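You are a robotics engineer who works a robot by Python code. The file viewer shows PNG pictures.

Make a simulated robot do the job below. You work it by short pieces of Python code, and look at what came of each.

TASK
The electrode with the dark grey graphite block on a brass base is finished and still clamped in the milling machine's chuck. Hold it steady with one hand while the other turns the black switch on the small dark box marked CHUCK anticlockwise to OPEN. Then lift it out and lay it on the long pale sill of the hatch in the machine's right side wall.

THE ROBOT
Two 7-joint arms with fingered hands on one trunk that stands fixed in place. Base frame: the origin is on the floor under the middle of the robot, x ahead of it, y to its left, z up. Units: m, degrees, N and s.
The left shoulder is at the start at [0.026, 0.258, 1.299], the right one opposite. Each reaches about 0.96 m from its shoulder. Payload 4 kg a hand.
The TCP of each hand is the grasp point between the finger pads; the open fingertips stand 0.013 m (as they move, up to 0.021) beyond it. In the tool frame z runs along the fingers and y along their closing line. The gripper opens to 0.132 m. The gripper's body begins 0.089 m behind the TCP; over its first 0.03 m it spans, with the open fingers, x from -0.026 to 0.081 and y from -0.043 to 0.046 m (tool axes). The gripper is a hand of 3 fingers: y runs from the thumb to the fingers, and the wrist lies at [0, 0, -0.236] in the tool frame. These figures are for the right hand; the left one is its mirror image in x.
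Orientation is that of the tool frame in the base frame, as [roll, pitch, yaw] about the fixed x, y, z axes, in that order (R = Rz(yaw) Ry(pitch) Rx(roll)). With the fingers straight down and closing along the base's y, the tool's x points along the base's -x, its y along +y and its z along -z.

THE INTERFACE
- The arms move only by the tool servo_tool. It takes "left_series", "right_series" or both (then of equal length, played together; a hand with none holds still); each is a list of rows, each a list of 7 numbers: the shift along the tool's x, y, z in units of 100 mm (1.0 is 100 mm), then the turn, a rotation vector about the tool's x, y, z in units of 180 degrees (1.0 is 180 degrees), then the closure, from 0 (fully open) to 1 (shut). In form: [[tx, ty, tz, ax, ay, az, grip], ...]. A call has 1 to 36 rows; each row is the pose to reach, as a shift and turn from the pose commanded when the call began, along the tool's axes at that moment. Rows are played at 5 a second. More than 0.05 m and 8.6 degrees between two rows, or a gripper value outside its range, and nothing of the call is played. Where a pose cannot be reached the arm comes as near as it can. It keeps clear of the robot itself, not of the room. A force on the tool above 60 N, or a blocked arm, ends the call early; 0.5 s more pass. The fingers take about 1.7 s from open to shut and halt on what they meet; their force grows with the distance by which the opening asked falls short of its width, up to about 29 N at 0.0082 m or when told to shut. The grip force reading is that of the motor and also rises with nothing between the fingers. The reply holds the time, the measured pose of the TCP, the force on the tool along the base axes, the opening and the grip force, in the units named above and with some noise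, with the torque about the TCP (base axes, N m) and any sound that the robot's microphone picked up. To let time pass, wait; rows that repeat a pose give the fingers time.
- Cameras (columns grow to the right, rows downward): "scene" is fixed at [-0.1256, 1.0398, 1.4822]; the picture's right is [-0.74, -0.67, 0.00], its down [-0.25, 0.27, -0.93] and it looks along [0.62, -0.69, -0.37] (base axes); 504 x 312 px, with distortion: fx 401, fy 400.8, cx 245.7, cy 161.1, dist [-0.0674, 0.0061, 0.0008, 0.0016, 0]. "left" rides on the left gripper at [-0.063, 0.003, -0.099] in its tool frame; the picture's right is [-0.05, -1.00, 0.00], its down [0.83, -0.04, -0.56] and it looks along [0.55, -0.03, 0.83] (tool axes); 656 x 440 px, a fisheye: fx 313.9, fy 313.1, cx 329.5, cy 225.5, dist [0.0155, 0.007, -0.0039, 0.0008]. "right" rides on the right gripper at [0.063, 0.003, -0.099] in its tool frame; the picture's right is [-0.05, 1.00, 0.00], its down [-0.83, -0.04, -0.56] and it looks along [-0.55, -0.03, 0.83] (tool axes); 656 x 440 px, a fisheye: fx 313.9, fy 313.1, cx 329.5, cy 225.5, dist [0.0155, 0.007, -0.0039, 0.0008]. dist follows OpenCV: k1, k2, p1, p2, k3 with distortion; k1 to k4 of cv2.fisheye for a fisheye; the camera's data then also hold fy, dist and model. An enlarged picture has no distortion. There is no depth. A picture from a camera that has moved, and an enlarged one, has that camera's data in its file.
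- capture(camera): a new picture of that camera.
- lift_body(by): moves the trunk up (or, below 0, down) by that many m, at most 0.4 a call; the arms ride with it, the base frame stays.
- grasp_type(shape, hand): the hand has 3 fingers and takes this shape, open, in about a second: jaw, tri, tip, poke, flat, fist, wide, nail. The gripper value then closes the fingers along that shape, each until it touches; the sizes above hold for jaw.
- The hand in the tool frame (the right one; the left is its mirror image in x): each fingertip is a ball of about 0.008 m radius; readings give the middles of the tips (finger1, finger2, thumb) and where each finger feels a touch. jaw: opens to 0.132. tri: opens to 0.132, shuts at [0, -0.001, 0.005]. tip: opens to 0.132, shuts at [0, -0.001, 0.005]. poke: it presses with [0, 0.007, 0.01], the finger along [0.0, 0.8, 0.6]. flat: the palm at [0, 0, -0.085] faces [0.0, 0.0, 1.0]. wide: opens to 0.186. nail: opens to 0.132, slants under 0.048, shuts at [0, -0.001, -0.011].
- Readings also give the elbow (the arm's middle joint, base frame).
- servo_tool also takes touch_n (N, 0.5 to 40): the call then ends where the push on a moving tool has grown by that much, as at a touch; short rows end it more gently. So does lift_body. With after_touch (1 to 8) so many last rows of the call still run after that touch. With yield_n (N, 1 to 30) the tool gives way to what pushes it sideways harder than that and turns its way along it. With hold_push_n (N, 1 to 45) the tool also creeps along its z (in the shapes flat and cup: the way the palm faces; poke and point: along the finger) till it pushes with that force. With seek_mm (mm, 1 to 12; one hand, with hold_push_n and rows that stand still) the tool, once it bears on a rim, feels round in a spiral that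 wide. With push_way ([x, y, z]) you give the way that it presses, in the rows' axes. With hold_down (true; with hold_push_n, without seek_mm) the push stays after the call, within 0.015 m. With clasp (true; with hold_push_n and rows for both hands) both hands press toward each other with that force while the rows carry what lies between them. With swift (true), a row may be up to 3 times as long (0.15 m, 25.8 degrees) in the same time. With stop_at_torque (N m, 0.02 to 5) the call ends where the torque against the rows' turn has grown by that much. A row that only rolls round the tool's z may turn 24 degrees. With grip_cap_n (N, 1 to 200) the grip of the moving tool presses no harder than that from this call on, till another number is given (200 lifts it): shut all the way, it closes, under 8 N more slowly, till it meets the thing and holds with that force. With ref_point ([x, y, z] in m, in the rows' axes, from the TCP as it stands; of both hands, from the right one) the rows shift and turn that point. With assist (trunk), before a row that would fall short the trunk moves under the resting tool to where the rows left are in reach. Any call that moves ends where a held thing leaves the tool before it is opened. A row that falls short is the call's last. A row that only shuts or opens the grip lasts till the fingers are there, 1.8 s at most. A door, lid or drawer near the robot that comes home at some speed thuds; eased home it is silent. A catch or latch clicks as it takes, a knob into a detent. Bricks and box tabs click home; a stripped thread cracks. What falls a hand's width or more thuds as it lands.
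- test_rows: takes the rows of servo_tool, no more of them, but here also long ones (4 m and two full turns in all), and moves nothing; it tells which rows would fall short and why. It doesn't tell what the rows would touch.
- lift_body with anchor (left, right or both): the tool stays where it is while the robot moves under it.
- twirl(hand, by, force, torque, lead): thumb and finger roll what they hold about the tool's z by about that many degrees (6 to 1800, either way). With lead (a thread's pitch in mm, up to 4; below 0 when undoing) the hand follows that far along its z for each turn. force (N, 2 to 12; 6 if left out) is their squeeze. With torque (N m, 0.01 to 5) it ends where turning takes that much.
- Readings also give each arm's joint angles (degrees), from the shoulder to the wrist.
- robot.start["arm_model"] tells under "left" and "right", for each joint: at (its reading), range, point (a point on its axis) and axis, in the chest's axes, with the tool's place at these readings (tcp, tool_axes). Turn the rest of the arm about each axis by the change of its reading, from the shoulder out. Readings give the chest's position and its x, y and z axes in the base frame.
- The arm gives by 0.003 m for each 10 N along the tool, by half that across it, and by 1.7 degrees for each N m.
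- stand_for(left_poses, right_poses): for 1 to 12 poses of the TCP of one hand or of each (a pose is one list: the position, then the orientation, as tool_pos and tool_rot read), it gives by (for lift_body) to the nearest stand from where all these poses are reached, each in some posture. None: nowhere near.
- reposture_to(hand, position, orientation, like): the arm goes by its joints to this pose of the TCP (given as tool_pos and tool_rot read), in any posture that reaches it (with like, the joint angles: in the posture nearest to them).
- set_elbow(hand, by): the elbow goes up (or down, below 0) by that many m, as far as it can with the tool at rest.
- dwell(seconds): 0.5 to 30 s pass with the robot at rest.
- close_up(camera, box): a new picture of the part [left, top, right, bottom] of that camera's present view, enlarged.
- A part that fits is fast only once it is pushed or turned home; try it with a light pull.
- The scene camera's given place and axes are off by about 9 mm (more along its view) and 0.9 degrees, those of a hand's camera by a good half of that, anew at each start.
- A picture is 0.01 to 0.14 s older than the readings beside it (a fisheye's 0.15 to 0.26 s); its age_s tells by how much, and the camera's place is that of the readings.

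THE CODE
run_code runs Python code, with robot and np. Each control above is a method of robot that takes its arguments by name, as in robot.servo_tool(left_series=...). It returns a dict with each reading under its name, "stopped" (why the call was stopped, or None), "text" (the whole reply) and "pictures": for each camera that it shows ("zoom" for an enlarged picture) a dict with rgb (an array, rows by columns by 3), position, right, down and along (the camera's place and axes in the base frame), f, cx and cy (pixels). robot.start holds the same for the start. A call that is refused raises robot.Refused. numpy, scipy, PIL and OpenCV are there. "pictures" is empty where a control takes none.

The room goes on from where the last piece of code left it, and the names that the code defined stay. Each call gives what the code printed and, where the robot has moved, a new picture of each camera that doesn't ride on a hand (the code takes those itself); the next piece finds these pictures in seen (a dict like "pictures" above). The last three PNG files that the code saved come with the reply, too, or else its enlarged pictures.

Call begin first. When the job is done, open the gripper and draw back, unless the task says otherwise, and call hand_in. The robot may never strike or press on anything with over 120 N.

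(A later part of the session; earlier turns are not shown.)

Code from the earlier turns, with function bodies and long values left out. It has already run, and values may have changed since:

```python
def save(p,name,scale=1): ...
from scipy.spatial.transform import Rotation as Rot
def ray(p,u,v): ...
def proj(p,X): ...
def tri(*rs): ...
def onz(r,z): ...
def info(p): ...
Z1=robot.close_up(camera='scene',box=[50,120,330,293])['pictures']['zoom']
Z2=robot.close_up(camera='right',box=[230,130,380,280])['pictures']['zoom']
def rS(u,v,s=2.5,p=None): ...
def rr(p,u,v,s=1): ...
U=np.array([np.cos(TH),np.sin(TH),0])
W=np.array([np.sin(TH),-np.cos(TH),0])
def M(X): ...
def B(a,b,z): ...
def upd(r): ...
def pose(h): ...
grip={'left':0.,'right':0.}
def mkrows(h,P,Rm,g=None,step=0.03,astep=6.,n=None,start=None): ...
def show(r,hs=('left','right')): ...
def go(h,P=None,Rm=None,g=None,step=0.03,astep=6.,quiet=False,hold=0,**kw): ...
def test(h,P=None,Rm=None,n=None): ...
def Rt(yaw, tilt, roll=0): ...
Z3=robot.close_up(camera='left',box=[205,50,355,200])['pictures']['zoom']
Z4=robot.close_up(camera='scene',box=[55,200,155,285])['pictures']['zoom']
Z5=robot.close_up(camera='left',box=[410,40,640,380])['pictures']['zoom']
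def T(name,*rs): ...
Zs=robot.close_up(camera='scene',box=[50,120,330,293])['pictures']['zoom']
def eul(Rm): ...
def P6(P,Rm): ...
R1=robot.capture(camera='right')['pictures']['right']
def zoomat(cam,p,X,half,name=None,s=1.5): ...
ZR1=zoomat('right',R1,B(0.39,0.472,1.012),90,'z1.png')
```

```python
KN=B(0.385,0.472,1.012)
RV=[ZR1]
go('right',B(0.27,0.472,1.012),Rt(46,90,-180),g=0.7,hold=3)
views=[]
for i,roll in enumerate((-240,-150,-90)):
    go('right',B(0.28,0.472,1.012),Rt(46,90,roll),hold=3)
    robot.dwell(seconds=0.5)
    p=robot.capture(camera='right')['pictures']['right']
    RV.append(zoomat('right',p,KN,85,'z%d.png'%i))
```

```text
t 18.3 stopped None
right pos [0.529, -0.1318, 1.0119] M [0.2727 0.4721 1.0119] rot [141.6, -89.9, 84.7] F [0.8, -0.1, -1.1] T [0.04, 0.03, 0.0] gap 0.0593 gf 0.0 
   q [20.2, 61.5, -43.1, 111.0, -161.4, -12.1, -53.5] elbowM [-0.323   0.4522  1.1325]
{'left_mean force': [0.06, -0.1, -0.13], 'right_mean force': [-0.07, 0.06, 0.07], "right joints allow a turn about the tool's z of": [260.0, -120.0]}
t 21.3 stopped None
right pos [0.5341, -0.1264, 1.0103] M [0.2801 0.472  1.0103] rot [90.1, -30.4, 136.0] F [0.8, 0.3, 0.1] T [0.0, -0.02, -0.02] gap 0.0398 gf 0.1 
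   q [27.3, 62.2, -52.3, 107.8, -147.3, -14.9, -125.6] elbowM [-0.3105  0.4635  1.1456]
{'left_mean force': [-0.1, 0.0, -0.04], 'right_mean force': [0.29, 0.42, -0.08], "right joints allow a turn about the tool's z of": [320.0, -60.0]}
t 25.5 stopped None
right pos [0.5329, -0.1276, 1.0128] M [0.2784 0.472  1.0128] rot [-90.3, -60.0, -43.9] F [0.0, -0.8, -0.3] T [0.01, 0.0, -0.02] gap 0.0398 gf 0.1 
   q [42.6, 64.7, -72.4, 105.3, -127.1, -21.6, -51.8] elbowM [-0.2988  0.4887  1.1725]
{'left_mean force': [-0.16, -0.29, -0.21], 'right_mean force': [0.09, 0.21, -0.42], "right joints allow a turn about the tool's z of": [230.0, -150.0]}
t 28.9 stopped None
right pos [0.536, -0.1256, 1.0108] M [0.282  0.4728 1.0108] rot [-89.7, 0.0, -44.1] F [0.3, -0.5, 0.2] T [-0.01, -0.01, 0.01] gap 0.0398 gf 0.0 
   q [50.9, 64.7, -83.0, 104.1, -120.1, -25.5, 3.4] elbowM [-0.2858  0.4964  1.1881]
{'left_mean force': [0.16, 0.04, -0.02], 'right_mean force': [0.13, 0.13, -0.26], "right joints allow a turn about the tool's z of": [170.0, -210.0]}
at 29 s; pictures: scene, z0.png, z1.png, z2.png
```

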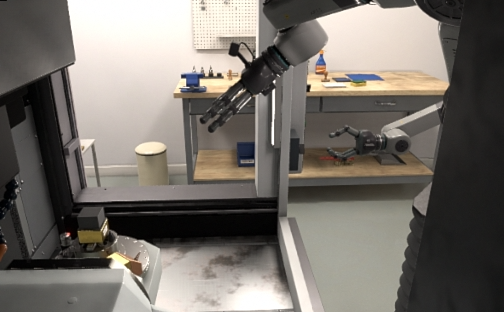

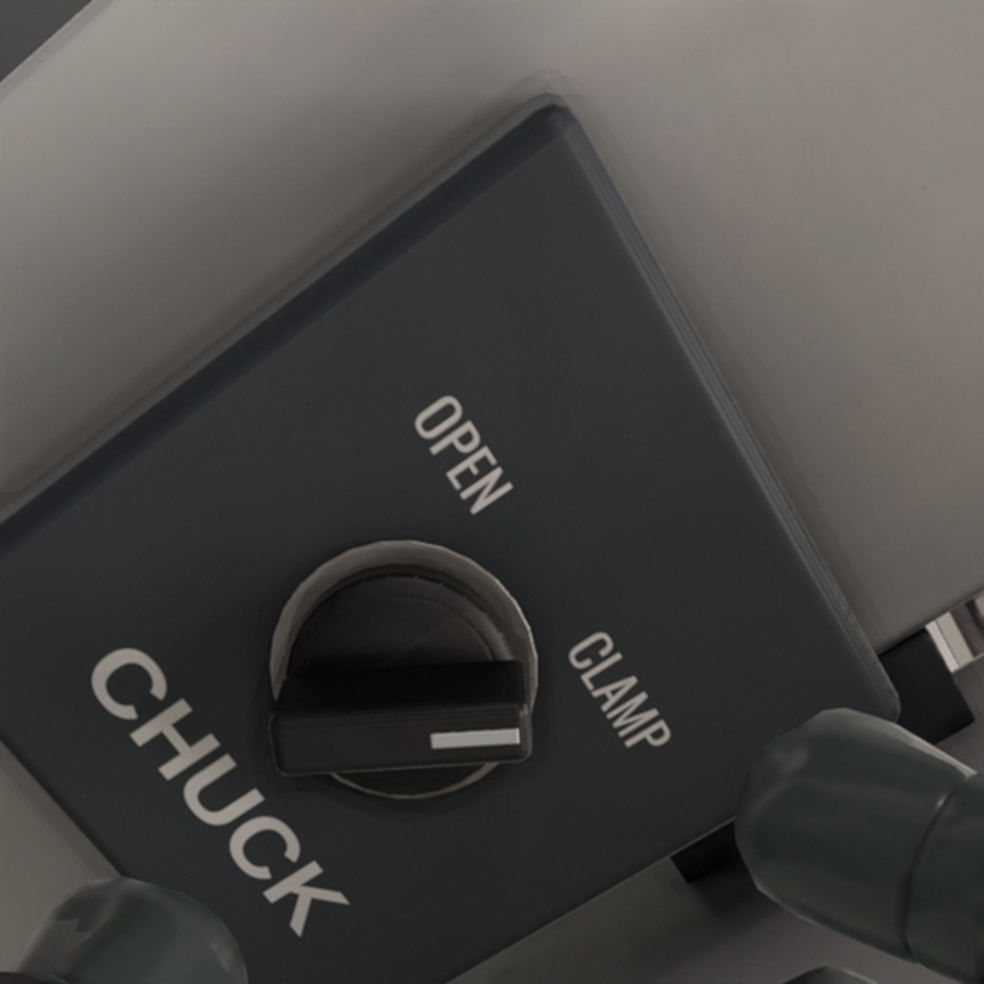

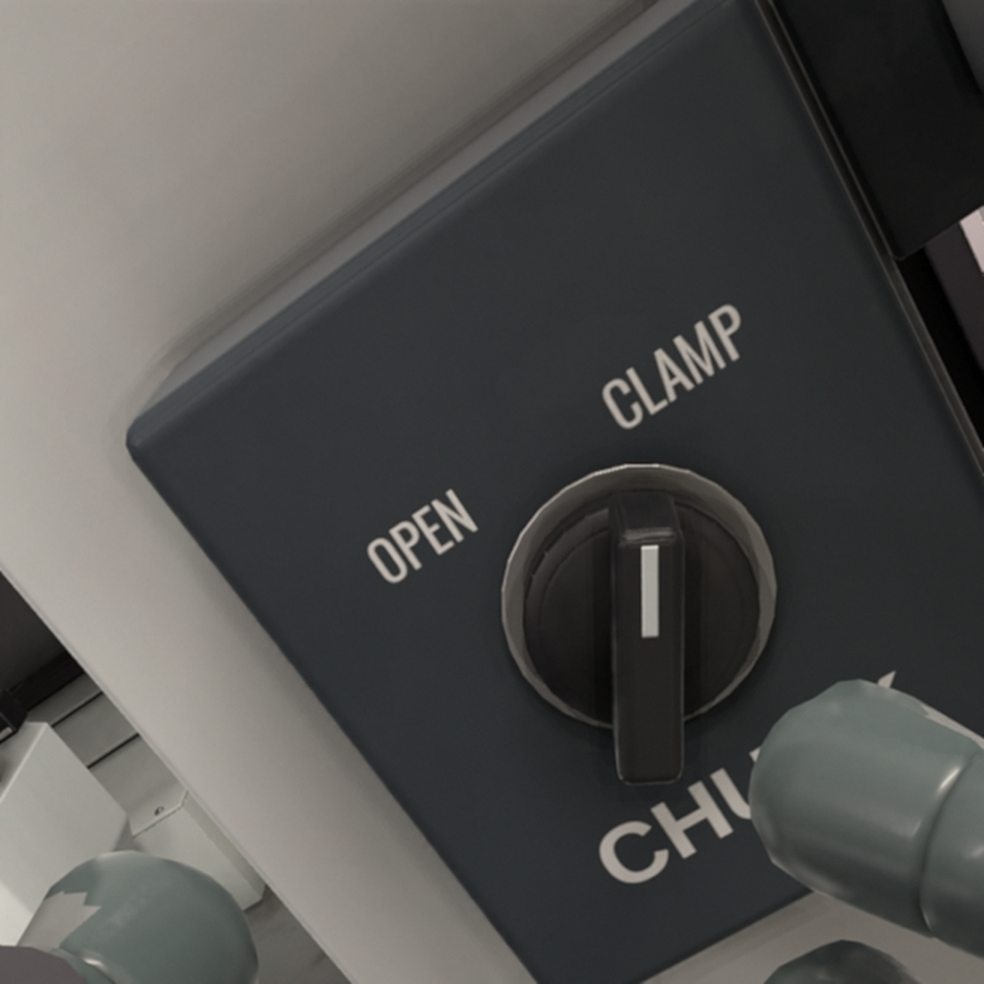

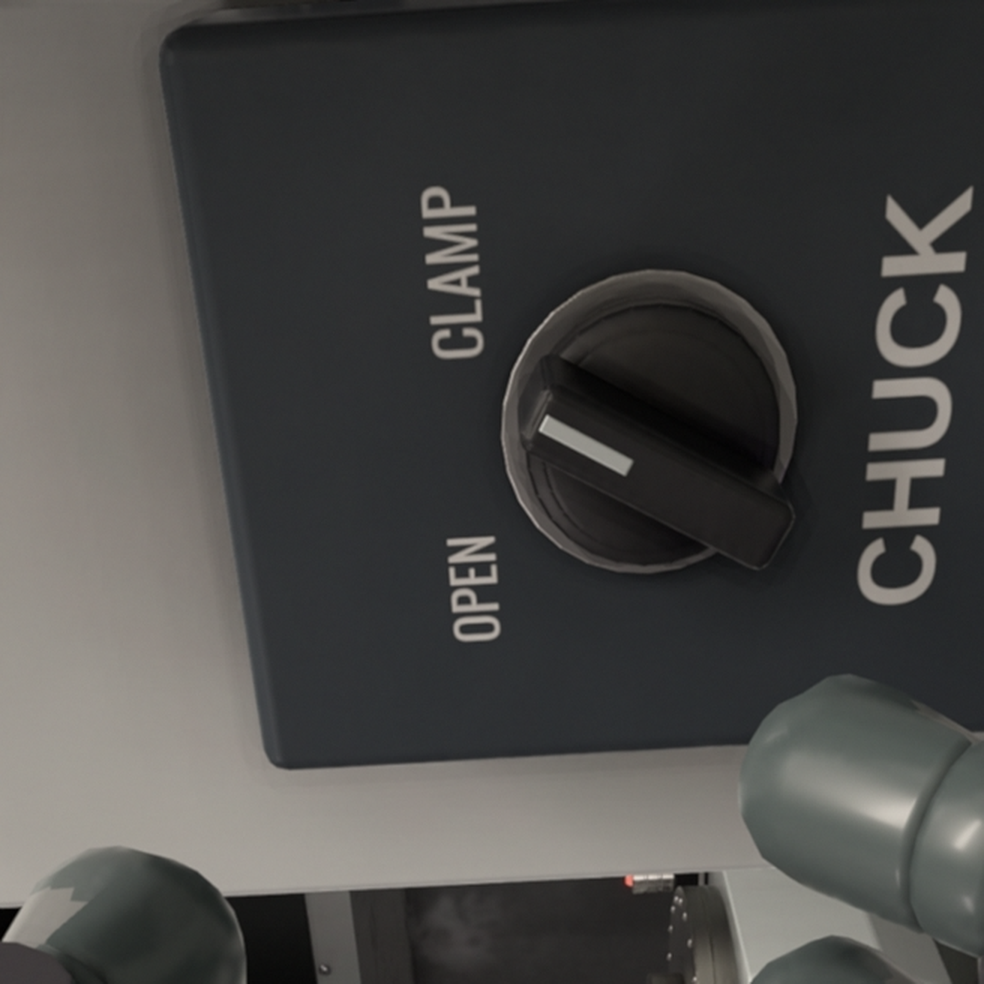

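```python
from scipy.optimize import least_squares
def corr(p,c):
    A=np.stack([p['right'],p['down'],p['along']],1); q=dict(p)
    q['position']=np.array(p['position'])+A@c[:3]; A2=A@Rot.from_rotvec(c[3:6]).as_matrix()
    q['right'],q['down'],q['along']=A2[:,0],A2[:,1],A2[:,2]; return q
def bundle(obs,cams,sig={'left':(0.003,0.006),'right':(0.003,0.006),'scene':(0.007,0.012)},psig=(0.0005,0.002)):
    # obs: name -> list of (view key,u,v,scale); cams: key -> (picture,camera name)
    names=list(obs); cn=sorted({c for _,c in cams.values()}); keys=list(cams)
    X0=[tri(*[rr(cams[k][0],u,v,s) for k,u,v,s in obs[n]])[0] for n in names]
    x0=np.concatenate([np.zeros(6*len(cn)+6*len(keys)),np.ravel(X0)])
    def un(x):
        C={c:x[6*i:6*i+6] for i,c in enumerate(cn)}; o=6*len(cn)
        D={k:x[o+6*i:o+6*i+6] for i,k in enumerate(keys)}
        return C,D,x[o+6*len(keys):].reshape(-1,3)
    def f(x):
        C,D,X=un(x); res=[]
        P={k:corr(corr(p,C[c]),D[k]) for k,(p,c) in cams.items()}
        for n,Xi in zip(names,X):
            for k,u,v,s in obs[n]: res+=list((proj(P[k],Xi)[0]-[(u+.5)/s-.5,(v+.5)/s-.5])/1.2)
        for c in cn: res+=list(C[c][:3]/sig[c][0])+list(C[c][3:]/sig[c][1])
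        for k in keys:
            m=0.05 if cams[k][1]=='scene' else 1
            res+=list(D[k][:3]/psig[0]/m)+list(D[k][3:]/psig[1]/m)
        return np.array(res)
    s=least_squares(f,x0,x_scale=0.001); C,D,X=un(s.x); print('rms',np.sqrt(np.mean(s.fun**2)),'max',abs(s.fun).max())
    cov=np.linalg.inv(s.jac.T@s.jac); sd=np.sqrt(np.diag(cov))[-3*len(names):].reshape(-1,3)
    for c in cn: print(c,C[c])
    for n,Xi,e in zip(names,X,sd): print(n,'M',M(Xi),'sd',e)
    return C,dict(zip(names,X))
camsR={'a':(RV[0],'right'),'b':(RV[1],'right'),'c':(RV[2],'right'),'d':(RV[3],'right'),'e':(Z2,'right')}
s=1.5
obsR={'mark_out':[('a',604,618,s),('b',519,737,s),('c',650,546,s),('d',543,424,s)],
'mark_in':[('a',568,679,s),('b',431,741,s),('c',650,637,s),('d',630,468,s)],
'O':[('a',385,511,s),('b',437,417,s),('c',387,560,s),('d',477,629,s),('e',479,458,s)],
'N_tr':[('a',463,487,s),('b',513,486,s),('c',453,489,s),('d',448,538,s)],
'Pclamp':[('a',714,487,s),('b',655,736,s),('c',729,319,s),('d',438,199,s)],
'H':[('a',482,809,s),('b',175,744,s),('c',679,826,s),('d',903,492,s)],
'K_tr':[('a',683,778,s),('b',350,903,s),('c',895,671,s),('d',887,193,s)],
'fin_end':[('a',505,777,s),('b',276,745,s),('c',650,781,s),('d',780,542,s)],
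}
CR,XR=bundle(obsR,camsR)
# ring on the face
face=np.mean([M(XR[n])[0] for n in ('O','N_tr','Pclamp','H','K_tr')])
def ona(r,a): o,d=r; return o+d*(a-o@U)/(d@U)
ring={'a':[(433,640),(545,532),(655,625),(465,568),(625,560),(628,702)],'b':[(270,660),(395,541),(538,660),(400,798),(310,570),(500,575)],'c':[(502,595),(640,464),(776,595),(545,500),(735,500),(735,692),(545,692)],'d':[(502,430),(650,269),(797,415),(640,573),(545,315),(755,315),(545,535)]}
for k,pts in ring.items():
    q=corr(camsR[k][0],CR['right']); P=np.array([M(ona(rr(q,u,v,1.5),face-0.001))[1:] for u,v in pts])
    sol=least_squares(lambda x:np.hypot(*(P-x[:2]).T)-x[2],[0.472,1.01,0.02]); print(k,sol.x)
d=M(XR['mark_out']-XR['fin_end']); print('fin angle',np.degrees(np.arctan2(d[1],d[2])),'face',face)
```

```text
rms 0.8177832875038481 max 4.4834853750725285
right [-0.0003 -0.0008 -0.0033 -0.0017  0.0016  0.0071]
mark_out M [0.3746 0.4908 1.0045] sd [0.0011 0.0009 0.0005]
mark_in M [0.3749 0.4849 0.9942] sd [0.0011 0.0009 0.0005]
O M [0.4026 0.4557 1.0146] sd [0.0008 0.0009 0.0005]
N_tr M [0.4026 0.4693 1.018 ] sd [0.001  0.001  0.0005]
Pclamp M [0.4019 0.5123 1.0161] sd [0.0012 0.0009 0.0005]
H M [0.401  0.4715 0.9547] sd [0.0011 0.0009 0.0009]
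K_tr M [0.4014 0.5096 0.9598] sd [0.0013 0.0009 0.0008]
fin_end M [0.3767 0.4743 0.9756] sd [0.001  0.0009 0.0006]
a [0.4839 0.9896 0.0201]
b [0.483  0.9891 0.0201]
c [0.4831 0.9904 0.0199]
d [0.4826 0.9904 0.0198]
fin angle 29.69560954911049 face 0.40189925713452535
at 29 s; pictures: none, as the robot has not moved
```

```python
KB,KZ=0.483,0.990
go('right',B(0.30,KB,KZ),Rt(46,90,-150),hold=2)
R1c=corr(R1,CR['right'])
for px in [(50,130),(40,85),(227,133)]:
    print(px,[M(ona(rr(R1c,*px,1.5),a)) for a in (0.9,1.0,1.1)])
for b in (-0.4,-0.3,-0.2,-0.1):
    o,d=rS(187,155); print(M(o+d*(b-o@W)/(d@W)))
go('left',B(0.70,0.0,1.22),Rt(50,70),hold=3)
L2=robot.capture(camera='left')['pictures']['left']; save(L2,'l.png',1.5)
EL=B(0.945,-0.033,1.02)
ZL2=zoomat('left',L2,EL,60,'z1.png')
```

```text
t 32.1 stopped None
right pos [0.5542, -0.1208, 0.992] M [0.2981 0.4826 0.992 ] rot [-90.6, -60.2, -43.3] F [-0.4, 0.1, 0.0] T [0.0, 0.0, 0.03] gap 0.0398 gf 0.2 
   q [43.7, 60.4, -73.0, 99.7, -131.7, -21.9, -47.8] elbowM [-0.2739  0.49    1.1577]
{'left_mean force': [0.22, -0.03, -0.72], 'right_mean force': [-0.45, -0.12, 0.08], "right joints allow a turn about the tool's z of": [230.0, -150.0]}
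(50, 130) [array([ 0.9   , -0.444 ,  1.1694]), array([ 1.    , -0.5648,  1.1782]), array([ 1.1   , -0.6856,  1.187 ])]
(40, 85) [array([ 0.9   , -0.4439,  1.2703]), array([ 1.    , -0.5646,  1.2925]), array([ 1.1   , -0.6854,  1.3147])]
(227, 133) [array([0.9   , 0.007 , 1.0511]), array([ 1.    , -0.0538,  1.0442]), array([ 1.1   , -0.1147,  1.0373])]
[ 0.8049 -0.4     1.4296]
[ 0.8399 -0.3     1.4169]
[ 0.8748 -0.2     1.4042]
[ 0.9098 -0.1     1.3914]
t 34.2 stopped None
left pos [0.4854, 0.5042, 1.2204] M [ 0.6999 -0.0011  1.2204] rot [-179.8, 69.8, -130.1] F [0.3, 0.7, 0.2] T [0.01, 0.0, 0.0] gap 0.132 gf 0.0 
   q [-5.0, 131.5, 5.2, 129.8, -132.1, 77.5, 25.9] elbowM [ 0.4287 -0.2904  1.5203]
{'left_mean force': [0.23, -0.19, 0.37], 'right_mean force': [-0.08, -0.08, -0.27], "left joints allow a turn about the tool's z of": [200.0, -170.0]}
at 34 s; pictures: scene, l.png, z1.png
```

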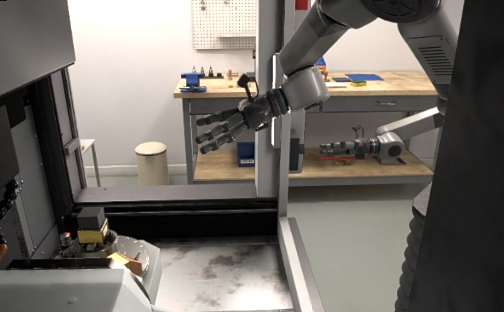

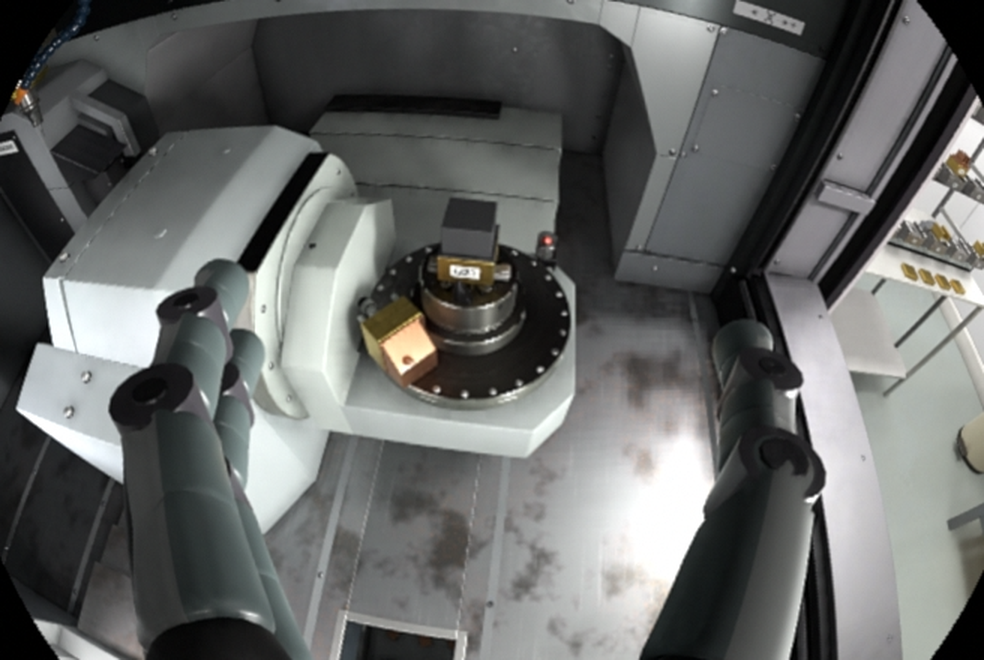

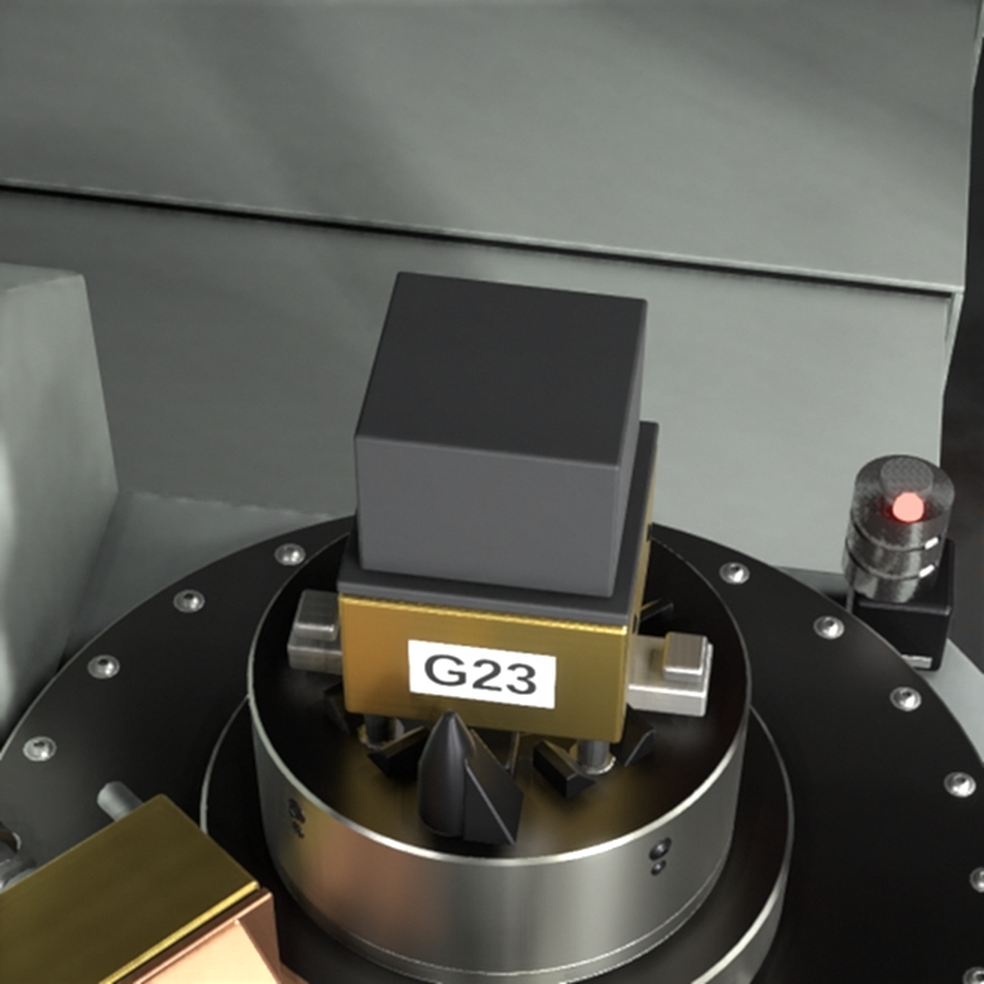

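```python
ZLs=[]
for i,(P,Rm) in enumerate([(B(0.85,0.02,1.13),Rt(46,55,60)),(B(0.85,-0.04,1.14),Rt(46,50,-50)),(B(0.88,-0.033,1.10),Rt(46,50,0))]):
    go('left',P,Rm,hold=3); robot.dwell(seconds=0.5)
    p=robot.capture(camera='left')['pictures']['left']
    ZLs.append(zoomat('left',p,EL,80,'z%d.png'%i))
L3=p
```

```text
t 37.1 stopped None
left pos [0.6088, 0.5982, 1.1299] M [0.8532 0.0224 1.1299] rot [128.7, 24.3, 154.4] F [0.2, -0.5, 0.0] T [-0.01, 0.01, -0.02] gap 0.132 gf 0.0 
   q [-26.9, 133.5, 4.8, 95.8, -119.8, 46.0, -49.7] elbowM [ 0.4797 -0.2271  1.4912]
{'left_mean force': [0.15, -0.14, 0.06], 'right_mean force': [0.0, 0.07, 0.12], "left joints allow a turn about the tool's z of": [130.0, -240.0]}
t 42.5 stopped None
left pos [0.5589, 0.6391, 1.1412] M [ 0.848  -0.0419  1.1412] rot [-137.4, 29.7, -72.4] F [-1.3, 0.0, 0.8] T [-0.01, 0.01, 0.01] gap 0.132 gf 0.1 
   q [-9.1, 100.6, 9.9, 99.2, -126.5, 62.4, 30.3] elbowM [ 0.4745 -0.3633  1.3578]
{'left_mean force': [-0.04, -0.19, 0.02], 'right_mean force': [0.06, 0.28, -0.05], "left joints allow a turn about the tool's z of": [220.0, -140.0]}
t 45.8 stopped None
left pos [0.5871, 0.6549, 1.0982] M [ 0.8789 -0.0326  1.0982] rot [179.8, 49.6, -133.9] F [0.4, 0.1, 0.1] T [0.03, 0.01, -0.02] gap 0.132 gf 0.1 
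   q [-25.1, 115.2, 9.3, 90.6, -119.5, 48.1, -9.9] elbowM [ 0.493  -0.3022  1.4186]
{'left_mean force': [0.11, -0.32, 0.22], 'right_mean force': [-0.12, -0.12, -0.02], "left joints allow a turn about the tool's z of": [180.0, -190.0]}
at 46 s; pictures: scene, z0.png, z1.png, z2.png
```

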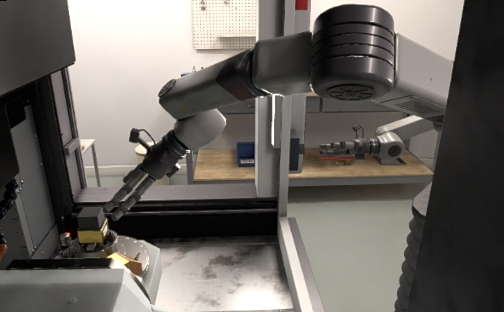

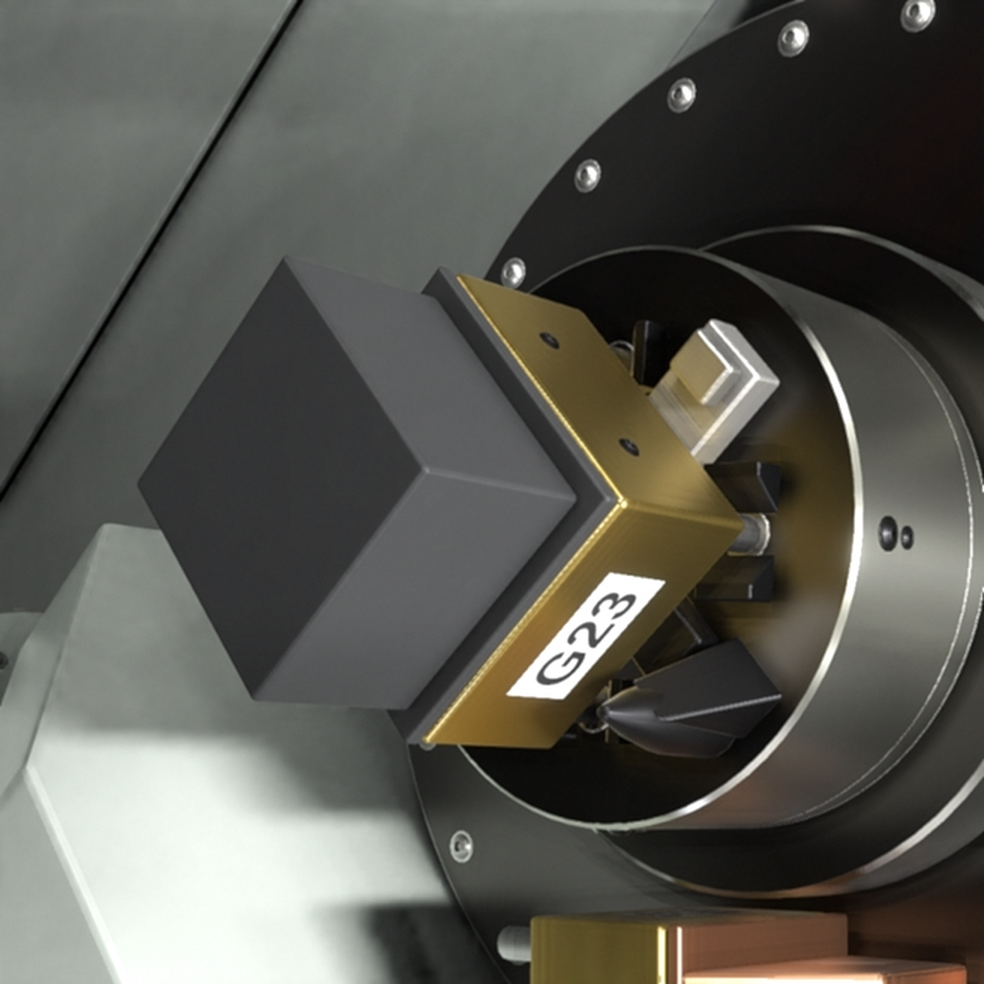

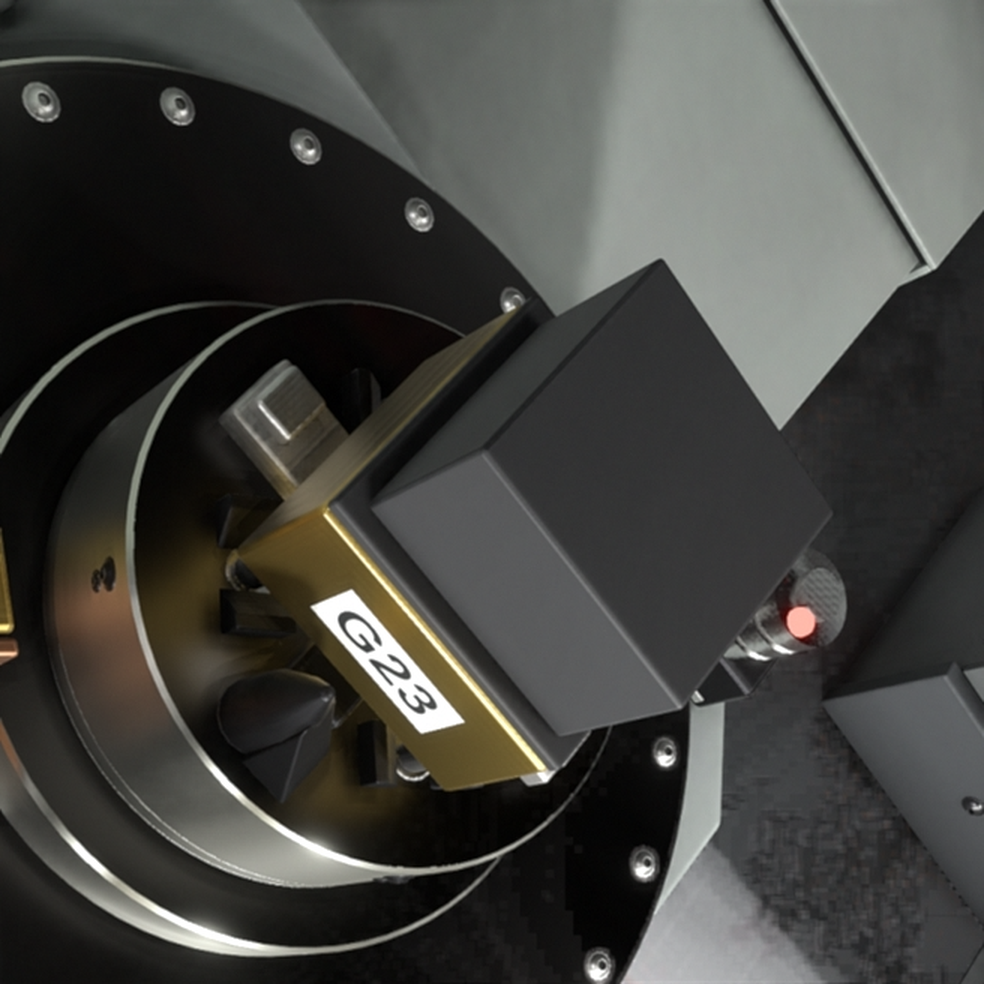

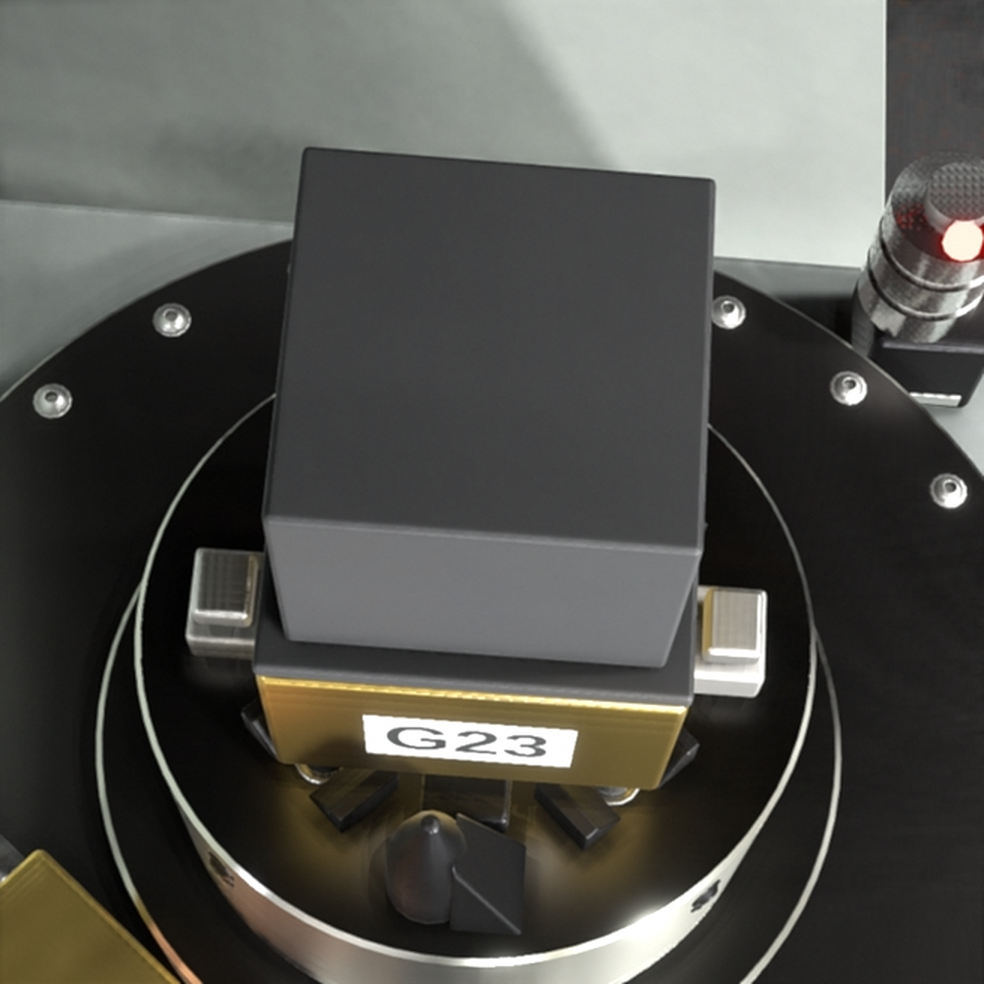

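```python
cams={'a':(Z3,'left'),'b':(ZL2,'left'),'c':(ZLs[0],'left'),'d':(ZLs[1],'left'),'e':(ZLs[2],'left'),'s':(Z4,'scene'),'w':(Z5,'left'),'s2':(Zs,'scene'),'s3':(Z1,'scene'),'L2':(L2,'left')}
s=1.5
obs={'tFL':[('a',407,302,s),('b',356,436,s),('c',254,698,s),('d',486,451,s),('e',265,518,s),('s',456,122,2)],
'tFR':[('a',602,301,s),('b',618,464,s),('c',425,470,s),('d',684,707,s),('e',699,551,s),('s',498,51,2)],
'tBL':[('a',411,146,s),('b',399,273,s),('c',137,484,s),('d',662,259,s),('e',305,148,s),('s',305,126,2)],
'tBR':[('a',601,146,s),('b',647,300,s),('c',288,256,s),('d',833,513,s),('e',714,180,s),('s',352,54,2)],
'gbFL':[('a',427,391,s),('b',363,568,s),('c',407,709,s),('d',375,508,s),('e',288,639,s),('s',468,206,2)],
'gbFR':[('b',612,597,s),('c',577,498,s),('d',560,736,s),('e',664,667,s)],
'brFL':[('a',416,413,s),('b',339,596,s),('c',425,743,s),('d',327,512,s),('e',257,677,s),('s',478,225,2)],
'brFR':[('a',629,410,s),('b',628,628,s),('c',621,502,s),('d',547,770,s),('e',687,708,s),('s',527,138,2)],
'bbFL':[('a',437,492,s),('b',346,711,s),('c',551,748,s),('d',240,553,s),('e',280,764,s),('s',492,309,2)],
'bbFR':[('b',622,740,s),('c',744,524,s),('d',443,790,s),('e',657,789,s)],
'lblTL':[('a',473,438,s),('b',408,640,s),('c',507,694,s),('d',352,590,s),('e',363,715,s)],
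'lblBR':[('a',584,472,s),('b',554,709,s),('c',665,580,s),('d',421,733,s),('e',571,768,s)],
'cone':[('a',513,492,s),('b',451,714,s),('c',602,711,s),('d',331,696,s),('e',431,822,s),('s',546,226,2)],
'led':[('a',819,235,s),('b',908,507,s),('d',801,622,s),('e',963,240,s),('s',238,248,2)],
'jawRtop':[('b',703,672,s),('c',730,370,s),('e',757,655,s)],
'screw_far':[('w',511,555,s),('s2',208,248,2),('L2',819,317,s)],
'screw_mid':[('w',542,672,s),('s2',453,242,2),('L2',864,458,s)],
'screw_near':[('w',581,819,s),('s2',694,236,2),('L2',890,637,s)],
'sill_fi':[('w',459,524,s),('s2',95,294,2),('L2',763,275,s)],
'sill_fo':[('w',512,523,s),('s2',135,241,2),('L2',816,282,s)],
}
CL,XL=bundle(obs,cams)
ex=(XL['tFR']-XL['tFL']+XL['tBR']-XL['tBL']); ey=(XL['tBL']-XL['tFL']+XL['tBR']-XL['tFR'])
print('yaw',np.degrees(np.arctan2(ex[1],ex[0]))+90,np.degrees(np.arctan2(ey[1],ey[0])))
print('centre',M(np.mean([XL[k] for k in('tFL','tFR','tBL','tBR')],0)))
```

```text
rms 0.4926683625109715 max 2.3174902672058315
left [ 0.0019 -0.0054 -0.0034 -0.0012  0.0007 -0.0074]
scene [-0.0024 -0.0015  0.0004 -0.0083 -0.0037 -0.004 ]
tFL M [ 0.9327 -0.0553  1.0549] sd [0.0013 0.0013 0.0014]
tFR M [ 0.9317 -0.0122  1.0554] sd [0.0013 0.0013 0.0014]
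tBL M [ 0.9764 -0.0548  1.0545] sd [0.0013 0.0014 0.0014]
tBR M [ 0.9756 -0.0112  1.0546] sd [0.0014 0.0014 0.0014]
gbFL M [ 0.9326 -0.0552  1.0259] sd [0.0013 0.0013 0.0014]
gbFR M [ 0.932  -0.0119  1.0257] sd [0.0013 0.0013 0.0014]
brFL M [ 0.9293 -0.0588  1.0217] sd [0.0013 0.0013 0.0014]
brFR M [ 0.9285 -0.0086  1.0222] sd [0.0013 0.0013 0.0014]
bbFL M [ 0.9294 -0.0587  0.9924] sd [0.0013 0.0014 0.0015]
bbFR M [ 0.9289 -0.0085  0.9924] sd [0.0013 0.0013 0.0015]
lblTL M [ 0.9287 -0.0468  1.0133] sd [0.0013 0.0013 0.0015]
lblBR M [ 0.9282 -0.0206  1.0003] sd [0.0013 0.0013 0.0015]
cone M [ 0.917  -0.0378  1.0082] sd [0.0013 0.0013 0.0014]
led M [1.0494 0.0487 0.9493] sd [0.0018 0.0016 0.0019]
jawRtop M [0.9491 0.0051 0.9919] sd [0.0014 0.0014 0.0016]
screw_far M [1.096 0.528 0.839] sd [0.0094 0.0034 0.0064]
screw_mid M [0.8435 0.5205 0.8421] sd [0.0089 0.0049 0.0077]
screw_near M [0.5956 0.5027 0.8516] sd [0.0075 0.0079 0.0092]
sill_fi M [1.1814 0.442  0.8328] sd [0.0081 0.003  0.0056]
sill_fo M [1.1782 0.554  0.8377] sd [0.0102 0.0034 0.0065]
yaw 44.829050130340406 44.98924540959577
centre [ 0.9541 -0.0334  1.0549]
at 46 s; pictures: none, as the robot has not moved
```

```python
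for a in (0.68,0.74,0.80):
  for yaw in (-10,10,30,45):
    out=[]
    for t in (45,50,55):
        r=robot.stand_for(left_poses=[P6(B(a,0.485,0.862),Rt(yaw,t,180)),P6(B(a,0.485,0.93),Rt(yaw,t,180))]); out.append(r['text'])
    print(a,yaw,out)
test('left',B(0.954,-0.033,1.014),Rt(45,38)); test('left',B(0.954,-0.033,1.12),Rt(45,38))
```

```text
0.68 -10 ['by: -0.2', 'by: -0.2', 'by: -0.2']
0.68 10 ['by: -0.2', 'by: -0.2', 'by: -0.2']
0.68 30 ['by: -0.3', 'by: -0.3', 'by: -0.3']
0.68 45 ['by: -0.3', 'by: -0.3', 'by: -0.3']
0.74 -10 ['by: -0.3', 'by: -0.2', 'by: -0.2']
0.74 10 ['by: -0.3', 'by: -0.3', 'by: -0.2']
0.74 30 ['by: -0.3', 'by: -0.3', 'by: -0.3']
0.74 45 ['by: -0.3', 'by: -0.3', 'by: -0.3']
0.8 -10 ['by: -0.3', 'by: -0.3', 'by: -0.3']
0.8 10 ['by: -0.3', 'by: -0.3', 'by: -0.3']
0.8 30 ['by: -0.3', 'by: -0.3', 'by: -0.3']
0.8 45 ['by: -0.3', 'by: -0.3', 'by: -0.3']
every row is in reach
left fingertips at the last pose, as now bent (base frame): [[0.596, 0.771, 1.018], [0.583, 0.758, 1.003], [0.694, 0.658, 1.012]]
every row is in reach
left fingertips at the last pose, as now bent (base frame): [[0.596, 0.771, 1.124], [0.582, 0.758, 1.109], [0.694, 0.658, 1.118]]
at 46 s; pictures: scene
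```

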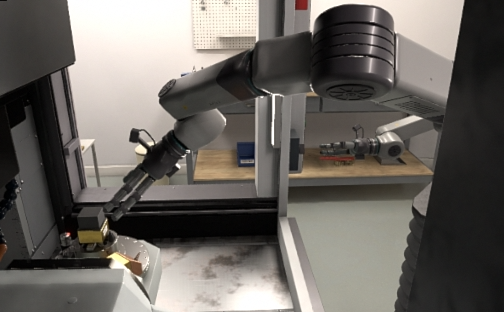

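```python
TILT=42; RG=Rt(45,TILT); dG=RG[:,2]
CON=B(0.954,-0.0334,1.0108); PG=CON-0.005*dG
r=go('left',PG-0.075*dG,RG,g=0.38,hold=6); print(r['left_fingertips'])
r=go('left',PG-0.035*dG,RG,step=0.01,hold=2,touch_n=5); print(r['left_fingertips'])
p=robot.capture(camera='left')['pictures']['left']; save(p,'l.png',1.5)
z=robot.close_up(camera='scene',box=[45,170,165,270])['pictures']['zoom']; save(z,'z1.png',2)
```

```text
t 48.1 stopped None
left pos [0.5999, 0.673, 1.0709] M [ 0.9008 -0.036   1.0709] rot [-179.8, 42.3, -135.2] F [0.6, -0.3, -0.8] T [0.01, 0.01, -0.01] gap 0.079 gf 0.1 
   q [-34.2, 115.7, 13.8, 79.9, -104.4, 42.9, -24.9] elbowM [ 0.5052 -0.2862  1.4045]
{'left_mean force': [-0.1, 0.11, -0.02], 'right_mean force': [0.05, 0.3, -0.02], "left joints allow a turn about the tool's z of": [150.0, -200.0]}
[[-0.0123, 0.046, 0.005], [0.0128, 0.0465, 0.0051], [-0.0004, -0.0473, 0.0053]]
t 50.3 stopped None
left pos [0.6203, 0.6903, 1.041] M [ 0.9275 -0.0333  1.041 ] rot [-179.8, 41.5, -134.8] F [1.0, -0.9, 0.4] T [-0.01, -0.05, 0.02] gap 0.0804 gf 0.1 
   q [-45.4, 119.0, 17.8, 71.5, -98.9, 37.9, -27.3] elbowM [ 0.5162 -0.2549  1.3927]
{'left_mean force': [0.12, 0.01, -0.04], 'right_mean force': [-0.1, -0.42, 0.07], "left joints allow a turn about the tool's z of": [140.0, -200.0]}
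[[-0.0111, 0.0479, 0.0052], [0.0123, 0.0485, 0.005], [-0.0009, -0.05, 0.0042]]
at 50 s; pictures: scene, l.png, z1.png
```

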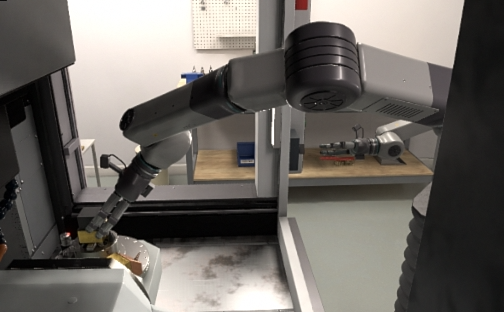

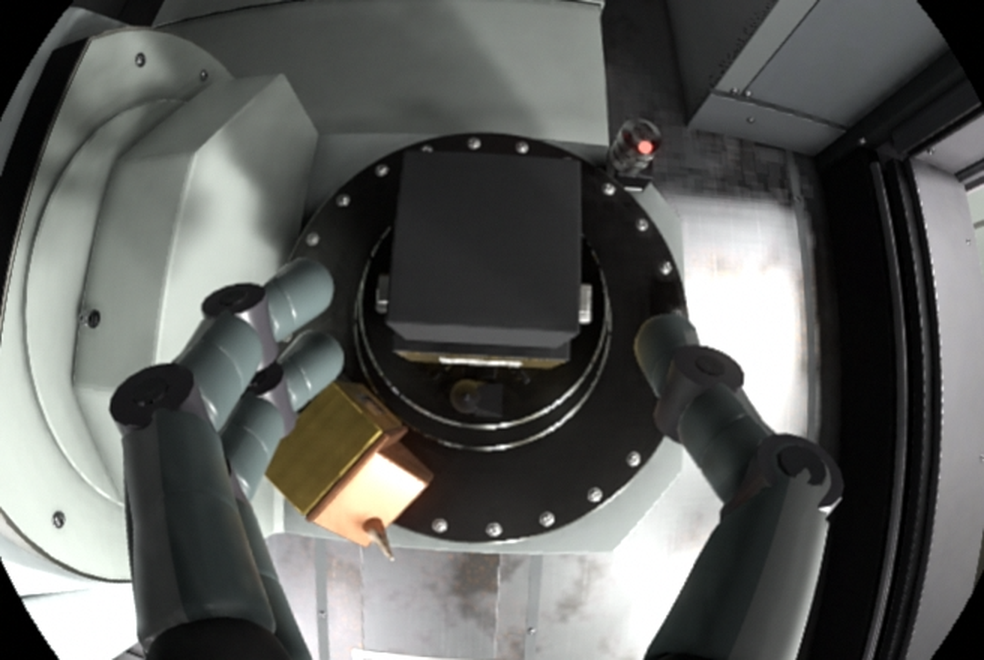

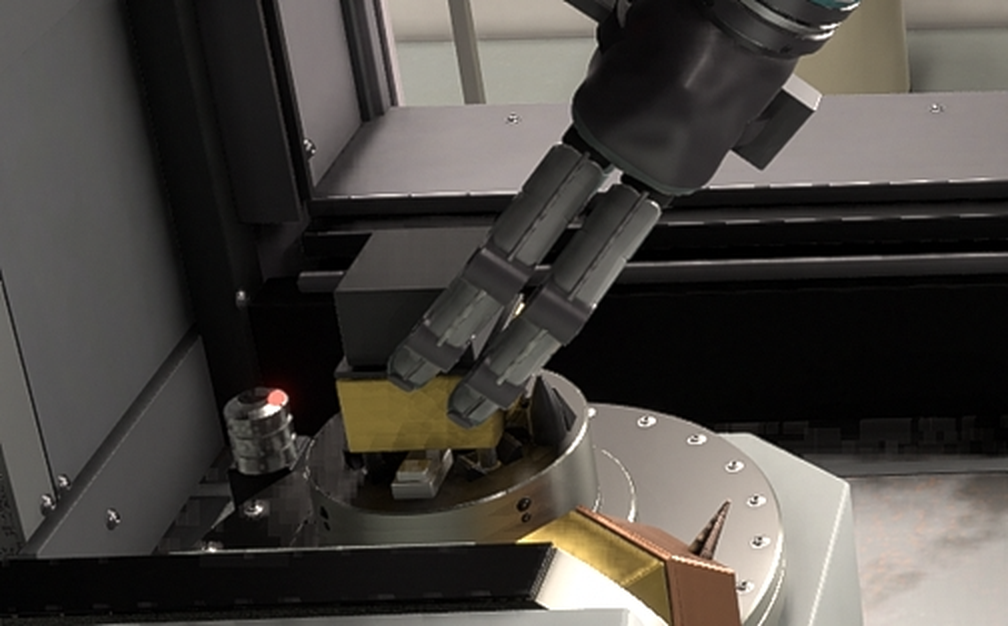

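```python
r=go('left',PG,RG,step=0.006,hold=2,touch_n=4)
r=go('left',PG,RG,g=0.52,hold=4); print(r['left_fingertips'])
p=robot.capture(camera='left')['pictures']['left']; save(p,'l.png',1.5)
z=robot.close_up(camera='scene',box=[55,190,145,265])['pictures']['zoom']; save(z,'z1.png',2)
P,Rm=pose('left'); print([M(P+Rm@np.array(t)) for t in r['left_fingertips']])
```

```text
t 52.3 stopped None
left pos [0.6352, 0.7063, 1.0124] M [ 0.9493 -0.0337  1.0124] rot [-179.9, 42.3, -134.8] F [-0.4, 1.1, -0.1] T [0.0, 0.01, 0.0] gap 0.0804 gf 0.0 
   q [-54.3, 121.5, 20.5, 64.4, -95.2, 32.9, -29.1] elbowM [ 0.5282 -0.2347  1.3748]
{'left_mean force': [0.23, -0.17, -0.07], 'right_mean force': [-0.44, -0.36, -0.04], "left joints allow a turn about the tool's z of": [140.0, -200.0]}
t 53.8 stopped None
left pos [0.6371, 0.707, 1.015] M [ 0.9511 -0.0328  1.015 ] rot [179.8, 41.8, -135.5] F [-0.3, 0.4, 0.3] T [0.03, -0.01, 0.02] gap 0.0625 gf 0.1 
   q [-54.6, 121.4, 21.0, 63.6, -93.6, 33.3, -31.5] elbowM [ 0.5251 -0.2325  1.376 ]
{'left_mean force': [0.23, -0.08, 0.19], 'right_mean force': [0.0, 0.11, -0.06], "left joints allow a turn about the tool's z of": [140.0, -200.0]}
[[-0.0126, 0.0389, 0.0053], [0.0116, 0.0384, 0.0045], [0.0004, -0.0415, 0.0039]]
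[array([ 0.965 , -0.0714,  1.0195]), array([ 0.9464, -0.0714,  1.004 ]), array([0.9525, 0.0087, 1.0117])]
at 54 s; pictures: scene, l.png, z1.png
```

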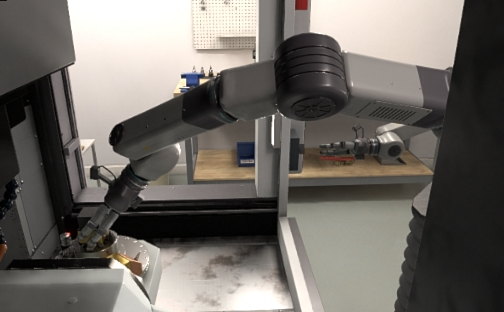

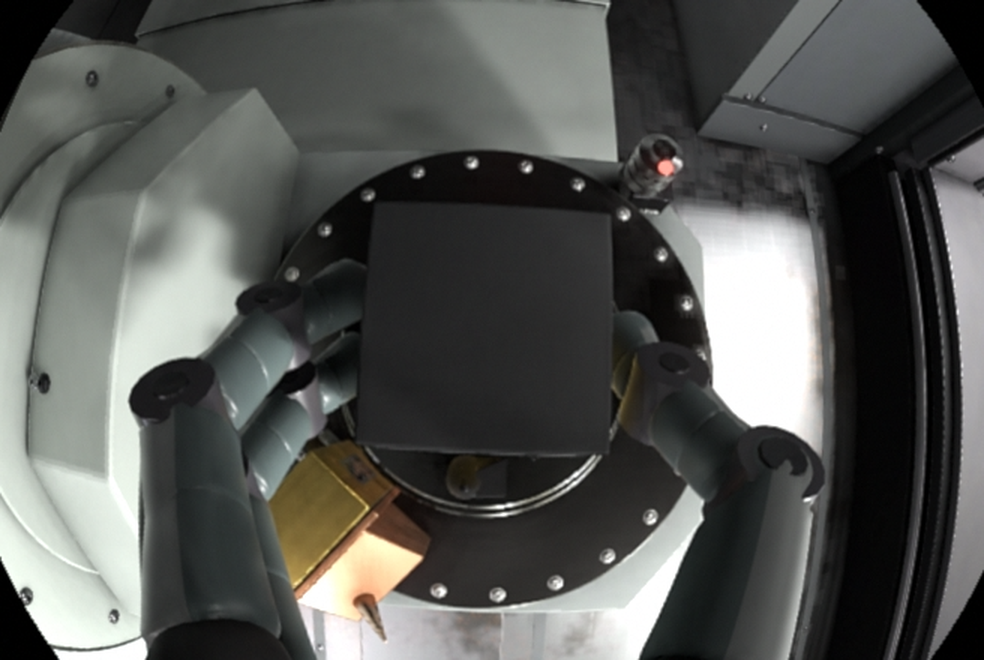

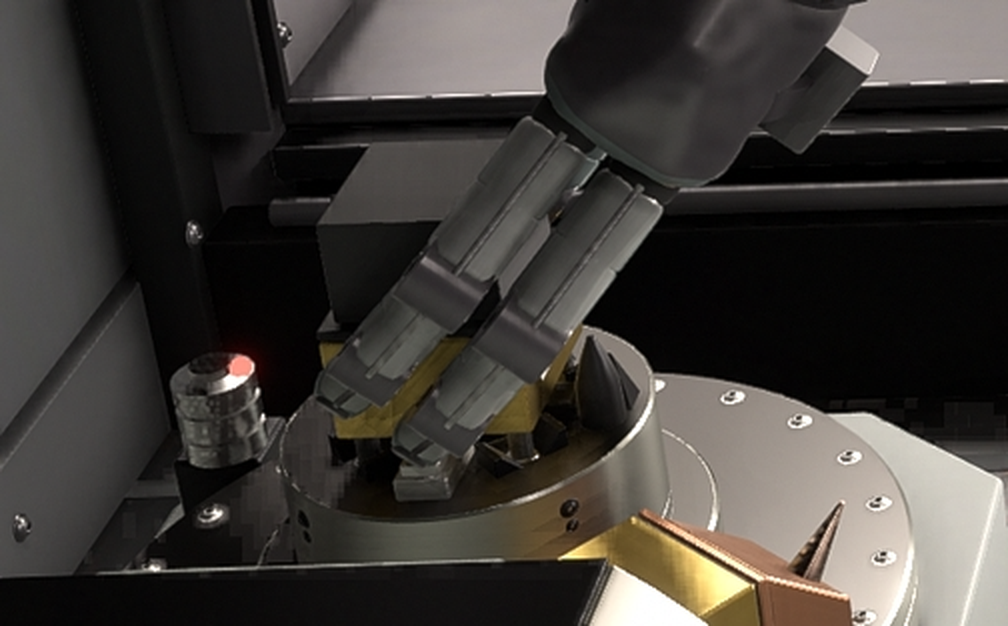

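```python
def rel(h,dP=(0,0,0),drot=(0,0,0),g=None,n=1,hold=0,quiet=False,**kw):
    # shift (base axes, m) and turn (base axes, deg) from the commanded pose
    _,Rm=pose(h); dp=Rm.T@np.array(dP,float); rv=Rm.T@np.radians(np.array(drot,float)); g=grip[h] if g is None else g
    rows=[[*map(float,dp*10*i/n),*map(float,rv/np.pi*i/n),float(g)] for i in range(1,n+1)]; rows+=[rows[-1]]*hold
    r=upd(robot.servo_tool(**{h+'_series':rows},**kw)); grip[h]=g
    if not quiet: show(r,(h,))
    return r
rel('left',B(-0.0005,-0.001,-0.001),hold=1)
r=rel('left',g=1.0,hold=5,grip_cap_n=8)
print(r['text'])
```

```text
t 54.2 stopped None
left pos [0.6364, 0.7079, 1.0149] M [ 0.9513 -0.034   1.0149] rot [179.8, 41.8, -135.5] F [1.0, -0.5, 0.8] T [0.02, 0.01, -0.05] gap 0.0632 gf 0.1 
   q [-54.7, 121.4, 21.0, 63.6, -93.7, 33.2, -31.3] elbowM [ 0.5251 -0.2325  1.376 ]
{"left joints allow a turn about the tool's z of": [140.0, -200.0]}
t 56.4 stopped None
left pos [0.6359, 0.7083, 1.0148] M [ 0.9512 -0.0346  1.0148] rot [179.6, 42.0, -135.4] F [0.4, 0.7, -1.4] T [0.03, 0.04, 0.03] gap 0.0504 gf 8.7 
   q [-54.6, 121.4, 20.9, 63.7, -93.8, 33.2, -31.2] elbowM [ 0.5251 -0.2325  1.376 ]
{'left_mean force': [0.32, 0.38, 0.07], 'left_touch': [[-0.012, 0.0254, 0.0052], [0.0142, 0.0386, 0.0139], [-0.0011, -0.0261, 0.0033]], 'right_mean force': [-0.15, 0.03, 0.02], "left joints allow a turn about the tool's z of": [140.0, -200.0]}
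time: 56.4
left_tool_pos: [0.6359, 0.7083, 1.0148]
left_tool_rot: [179.6, 42.0, -135.4]
left_wrist_force: [0.4, 0.7, -1.4]
left_mean force: [0.32, 0.38, 0.07]
left_torque: [0.03, 0.04, 0.03]
left_finger_gap: 0.0504
left_gripper_force: 8.7
left_shape: jaw
left_fingertips: [[-0.0122, 0.0307, 0.0052], [0.0127, 0.0384, 0.0054], [0.0005, -0.0331, 0.0037]]
left_touch: [[-0.012, 0.0254, 0.0052], [0.0142, 0.0386, 0.0139], [-0.0011, -0.0261, 0.0033]]
left_joint angles: [-54.6, 121.4, 20.9, 63.7, -93.8, 33.2, -31.2]
left_elbow: [0.1975, 0.5392, 1.376]
right_tool_pos: [0.5542, -0.1208, 0.9925]
right_tool_rot: [-90.7, -60.1, -43.3]
right_wrist_force: [-0.1, -0.4, 1.2]
right_mean force: [-0.15, 0.03, 0.02]
right_torque: [0.0, -0.02, -0.02]
right_finger_gap: 0.0398
right_gripper_force: 0.1
right_shape: jaw
right_fingertips: [[0.012, 0.0274, 0.0051], [-0.0134, 0.0281, 0.0053], [0.0, -0.0281, 0.0036]]
right_joint angles: [44.5, 60.7, -74.2, 99.9, -130.3, -22.3, -48.8]
right_elbow: [0.163, -0.5411, 1.161]
left joints allow a turn about the tool's z of: [140.0, -200.0]
trunk travel left (down, up): [-0.326, 0.135]
chest position: [-0.0094, 0.0018, 1.301]
chest axes: [[0.9987, 0.0, -0.0515], [0.0, 1.0, -0.0009], [0.0515, 0.0009, 0.9987]]
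at 56 s; pictures: scene
```

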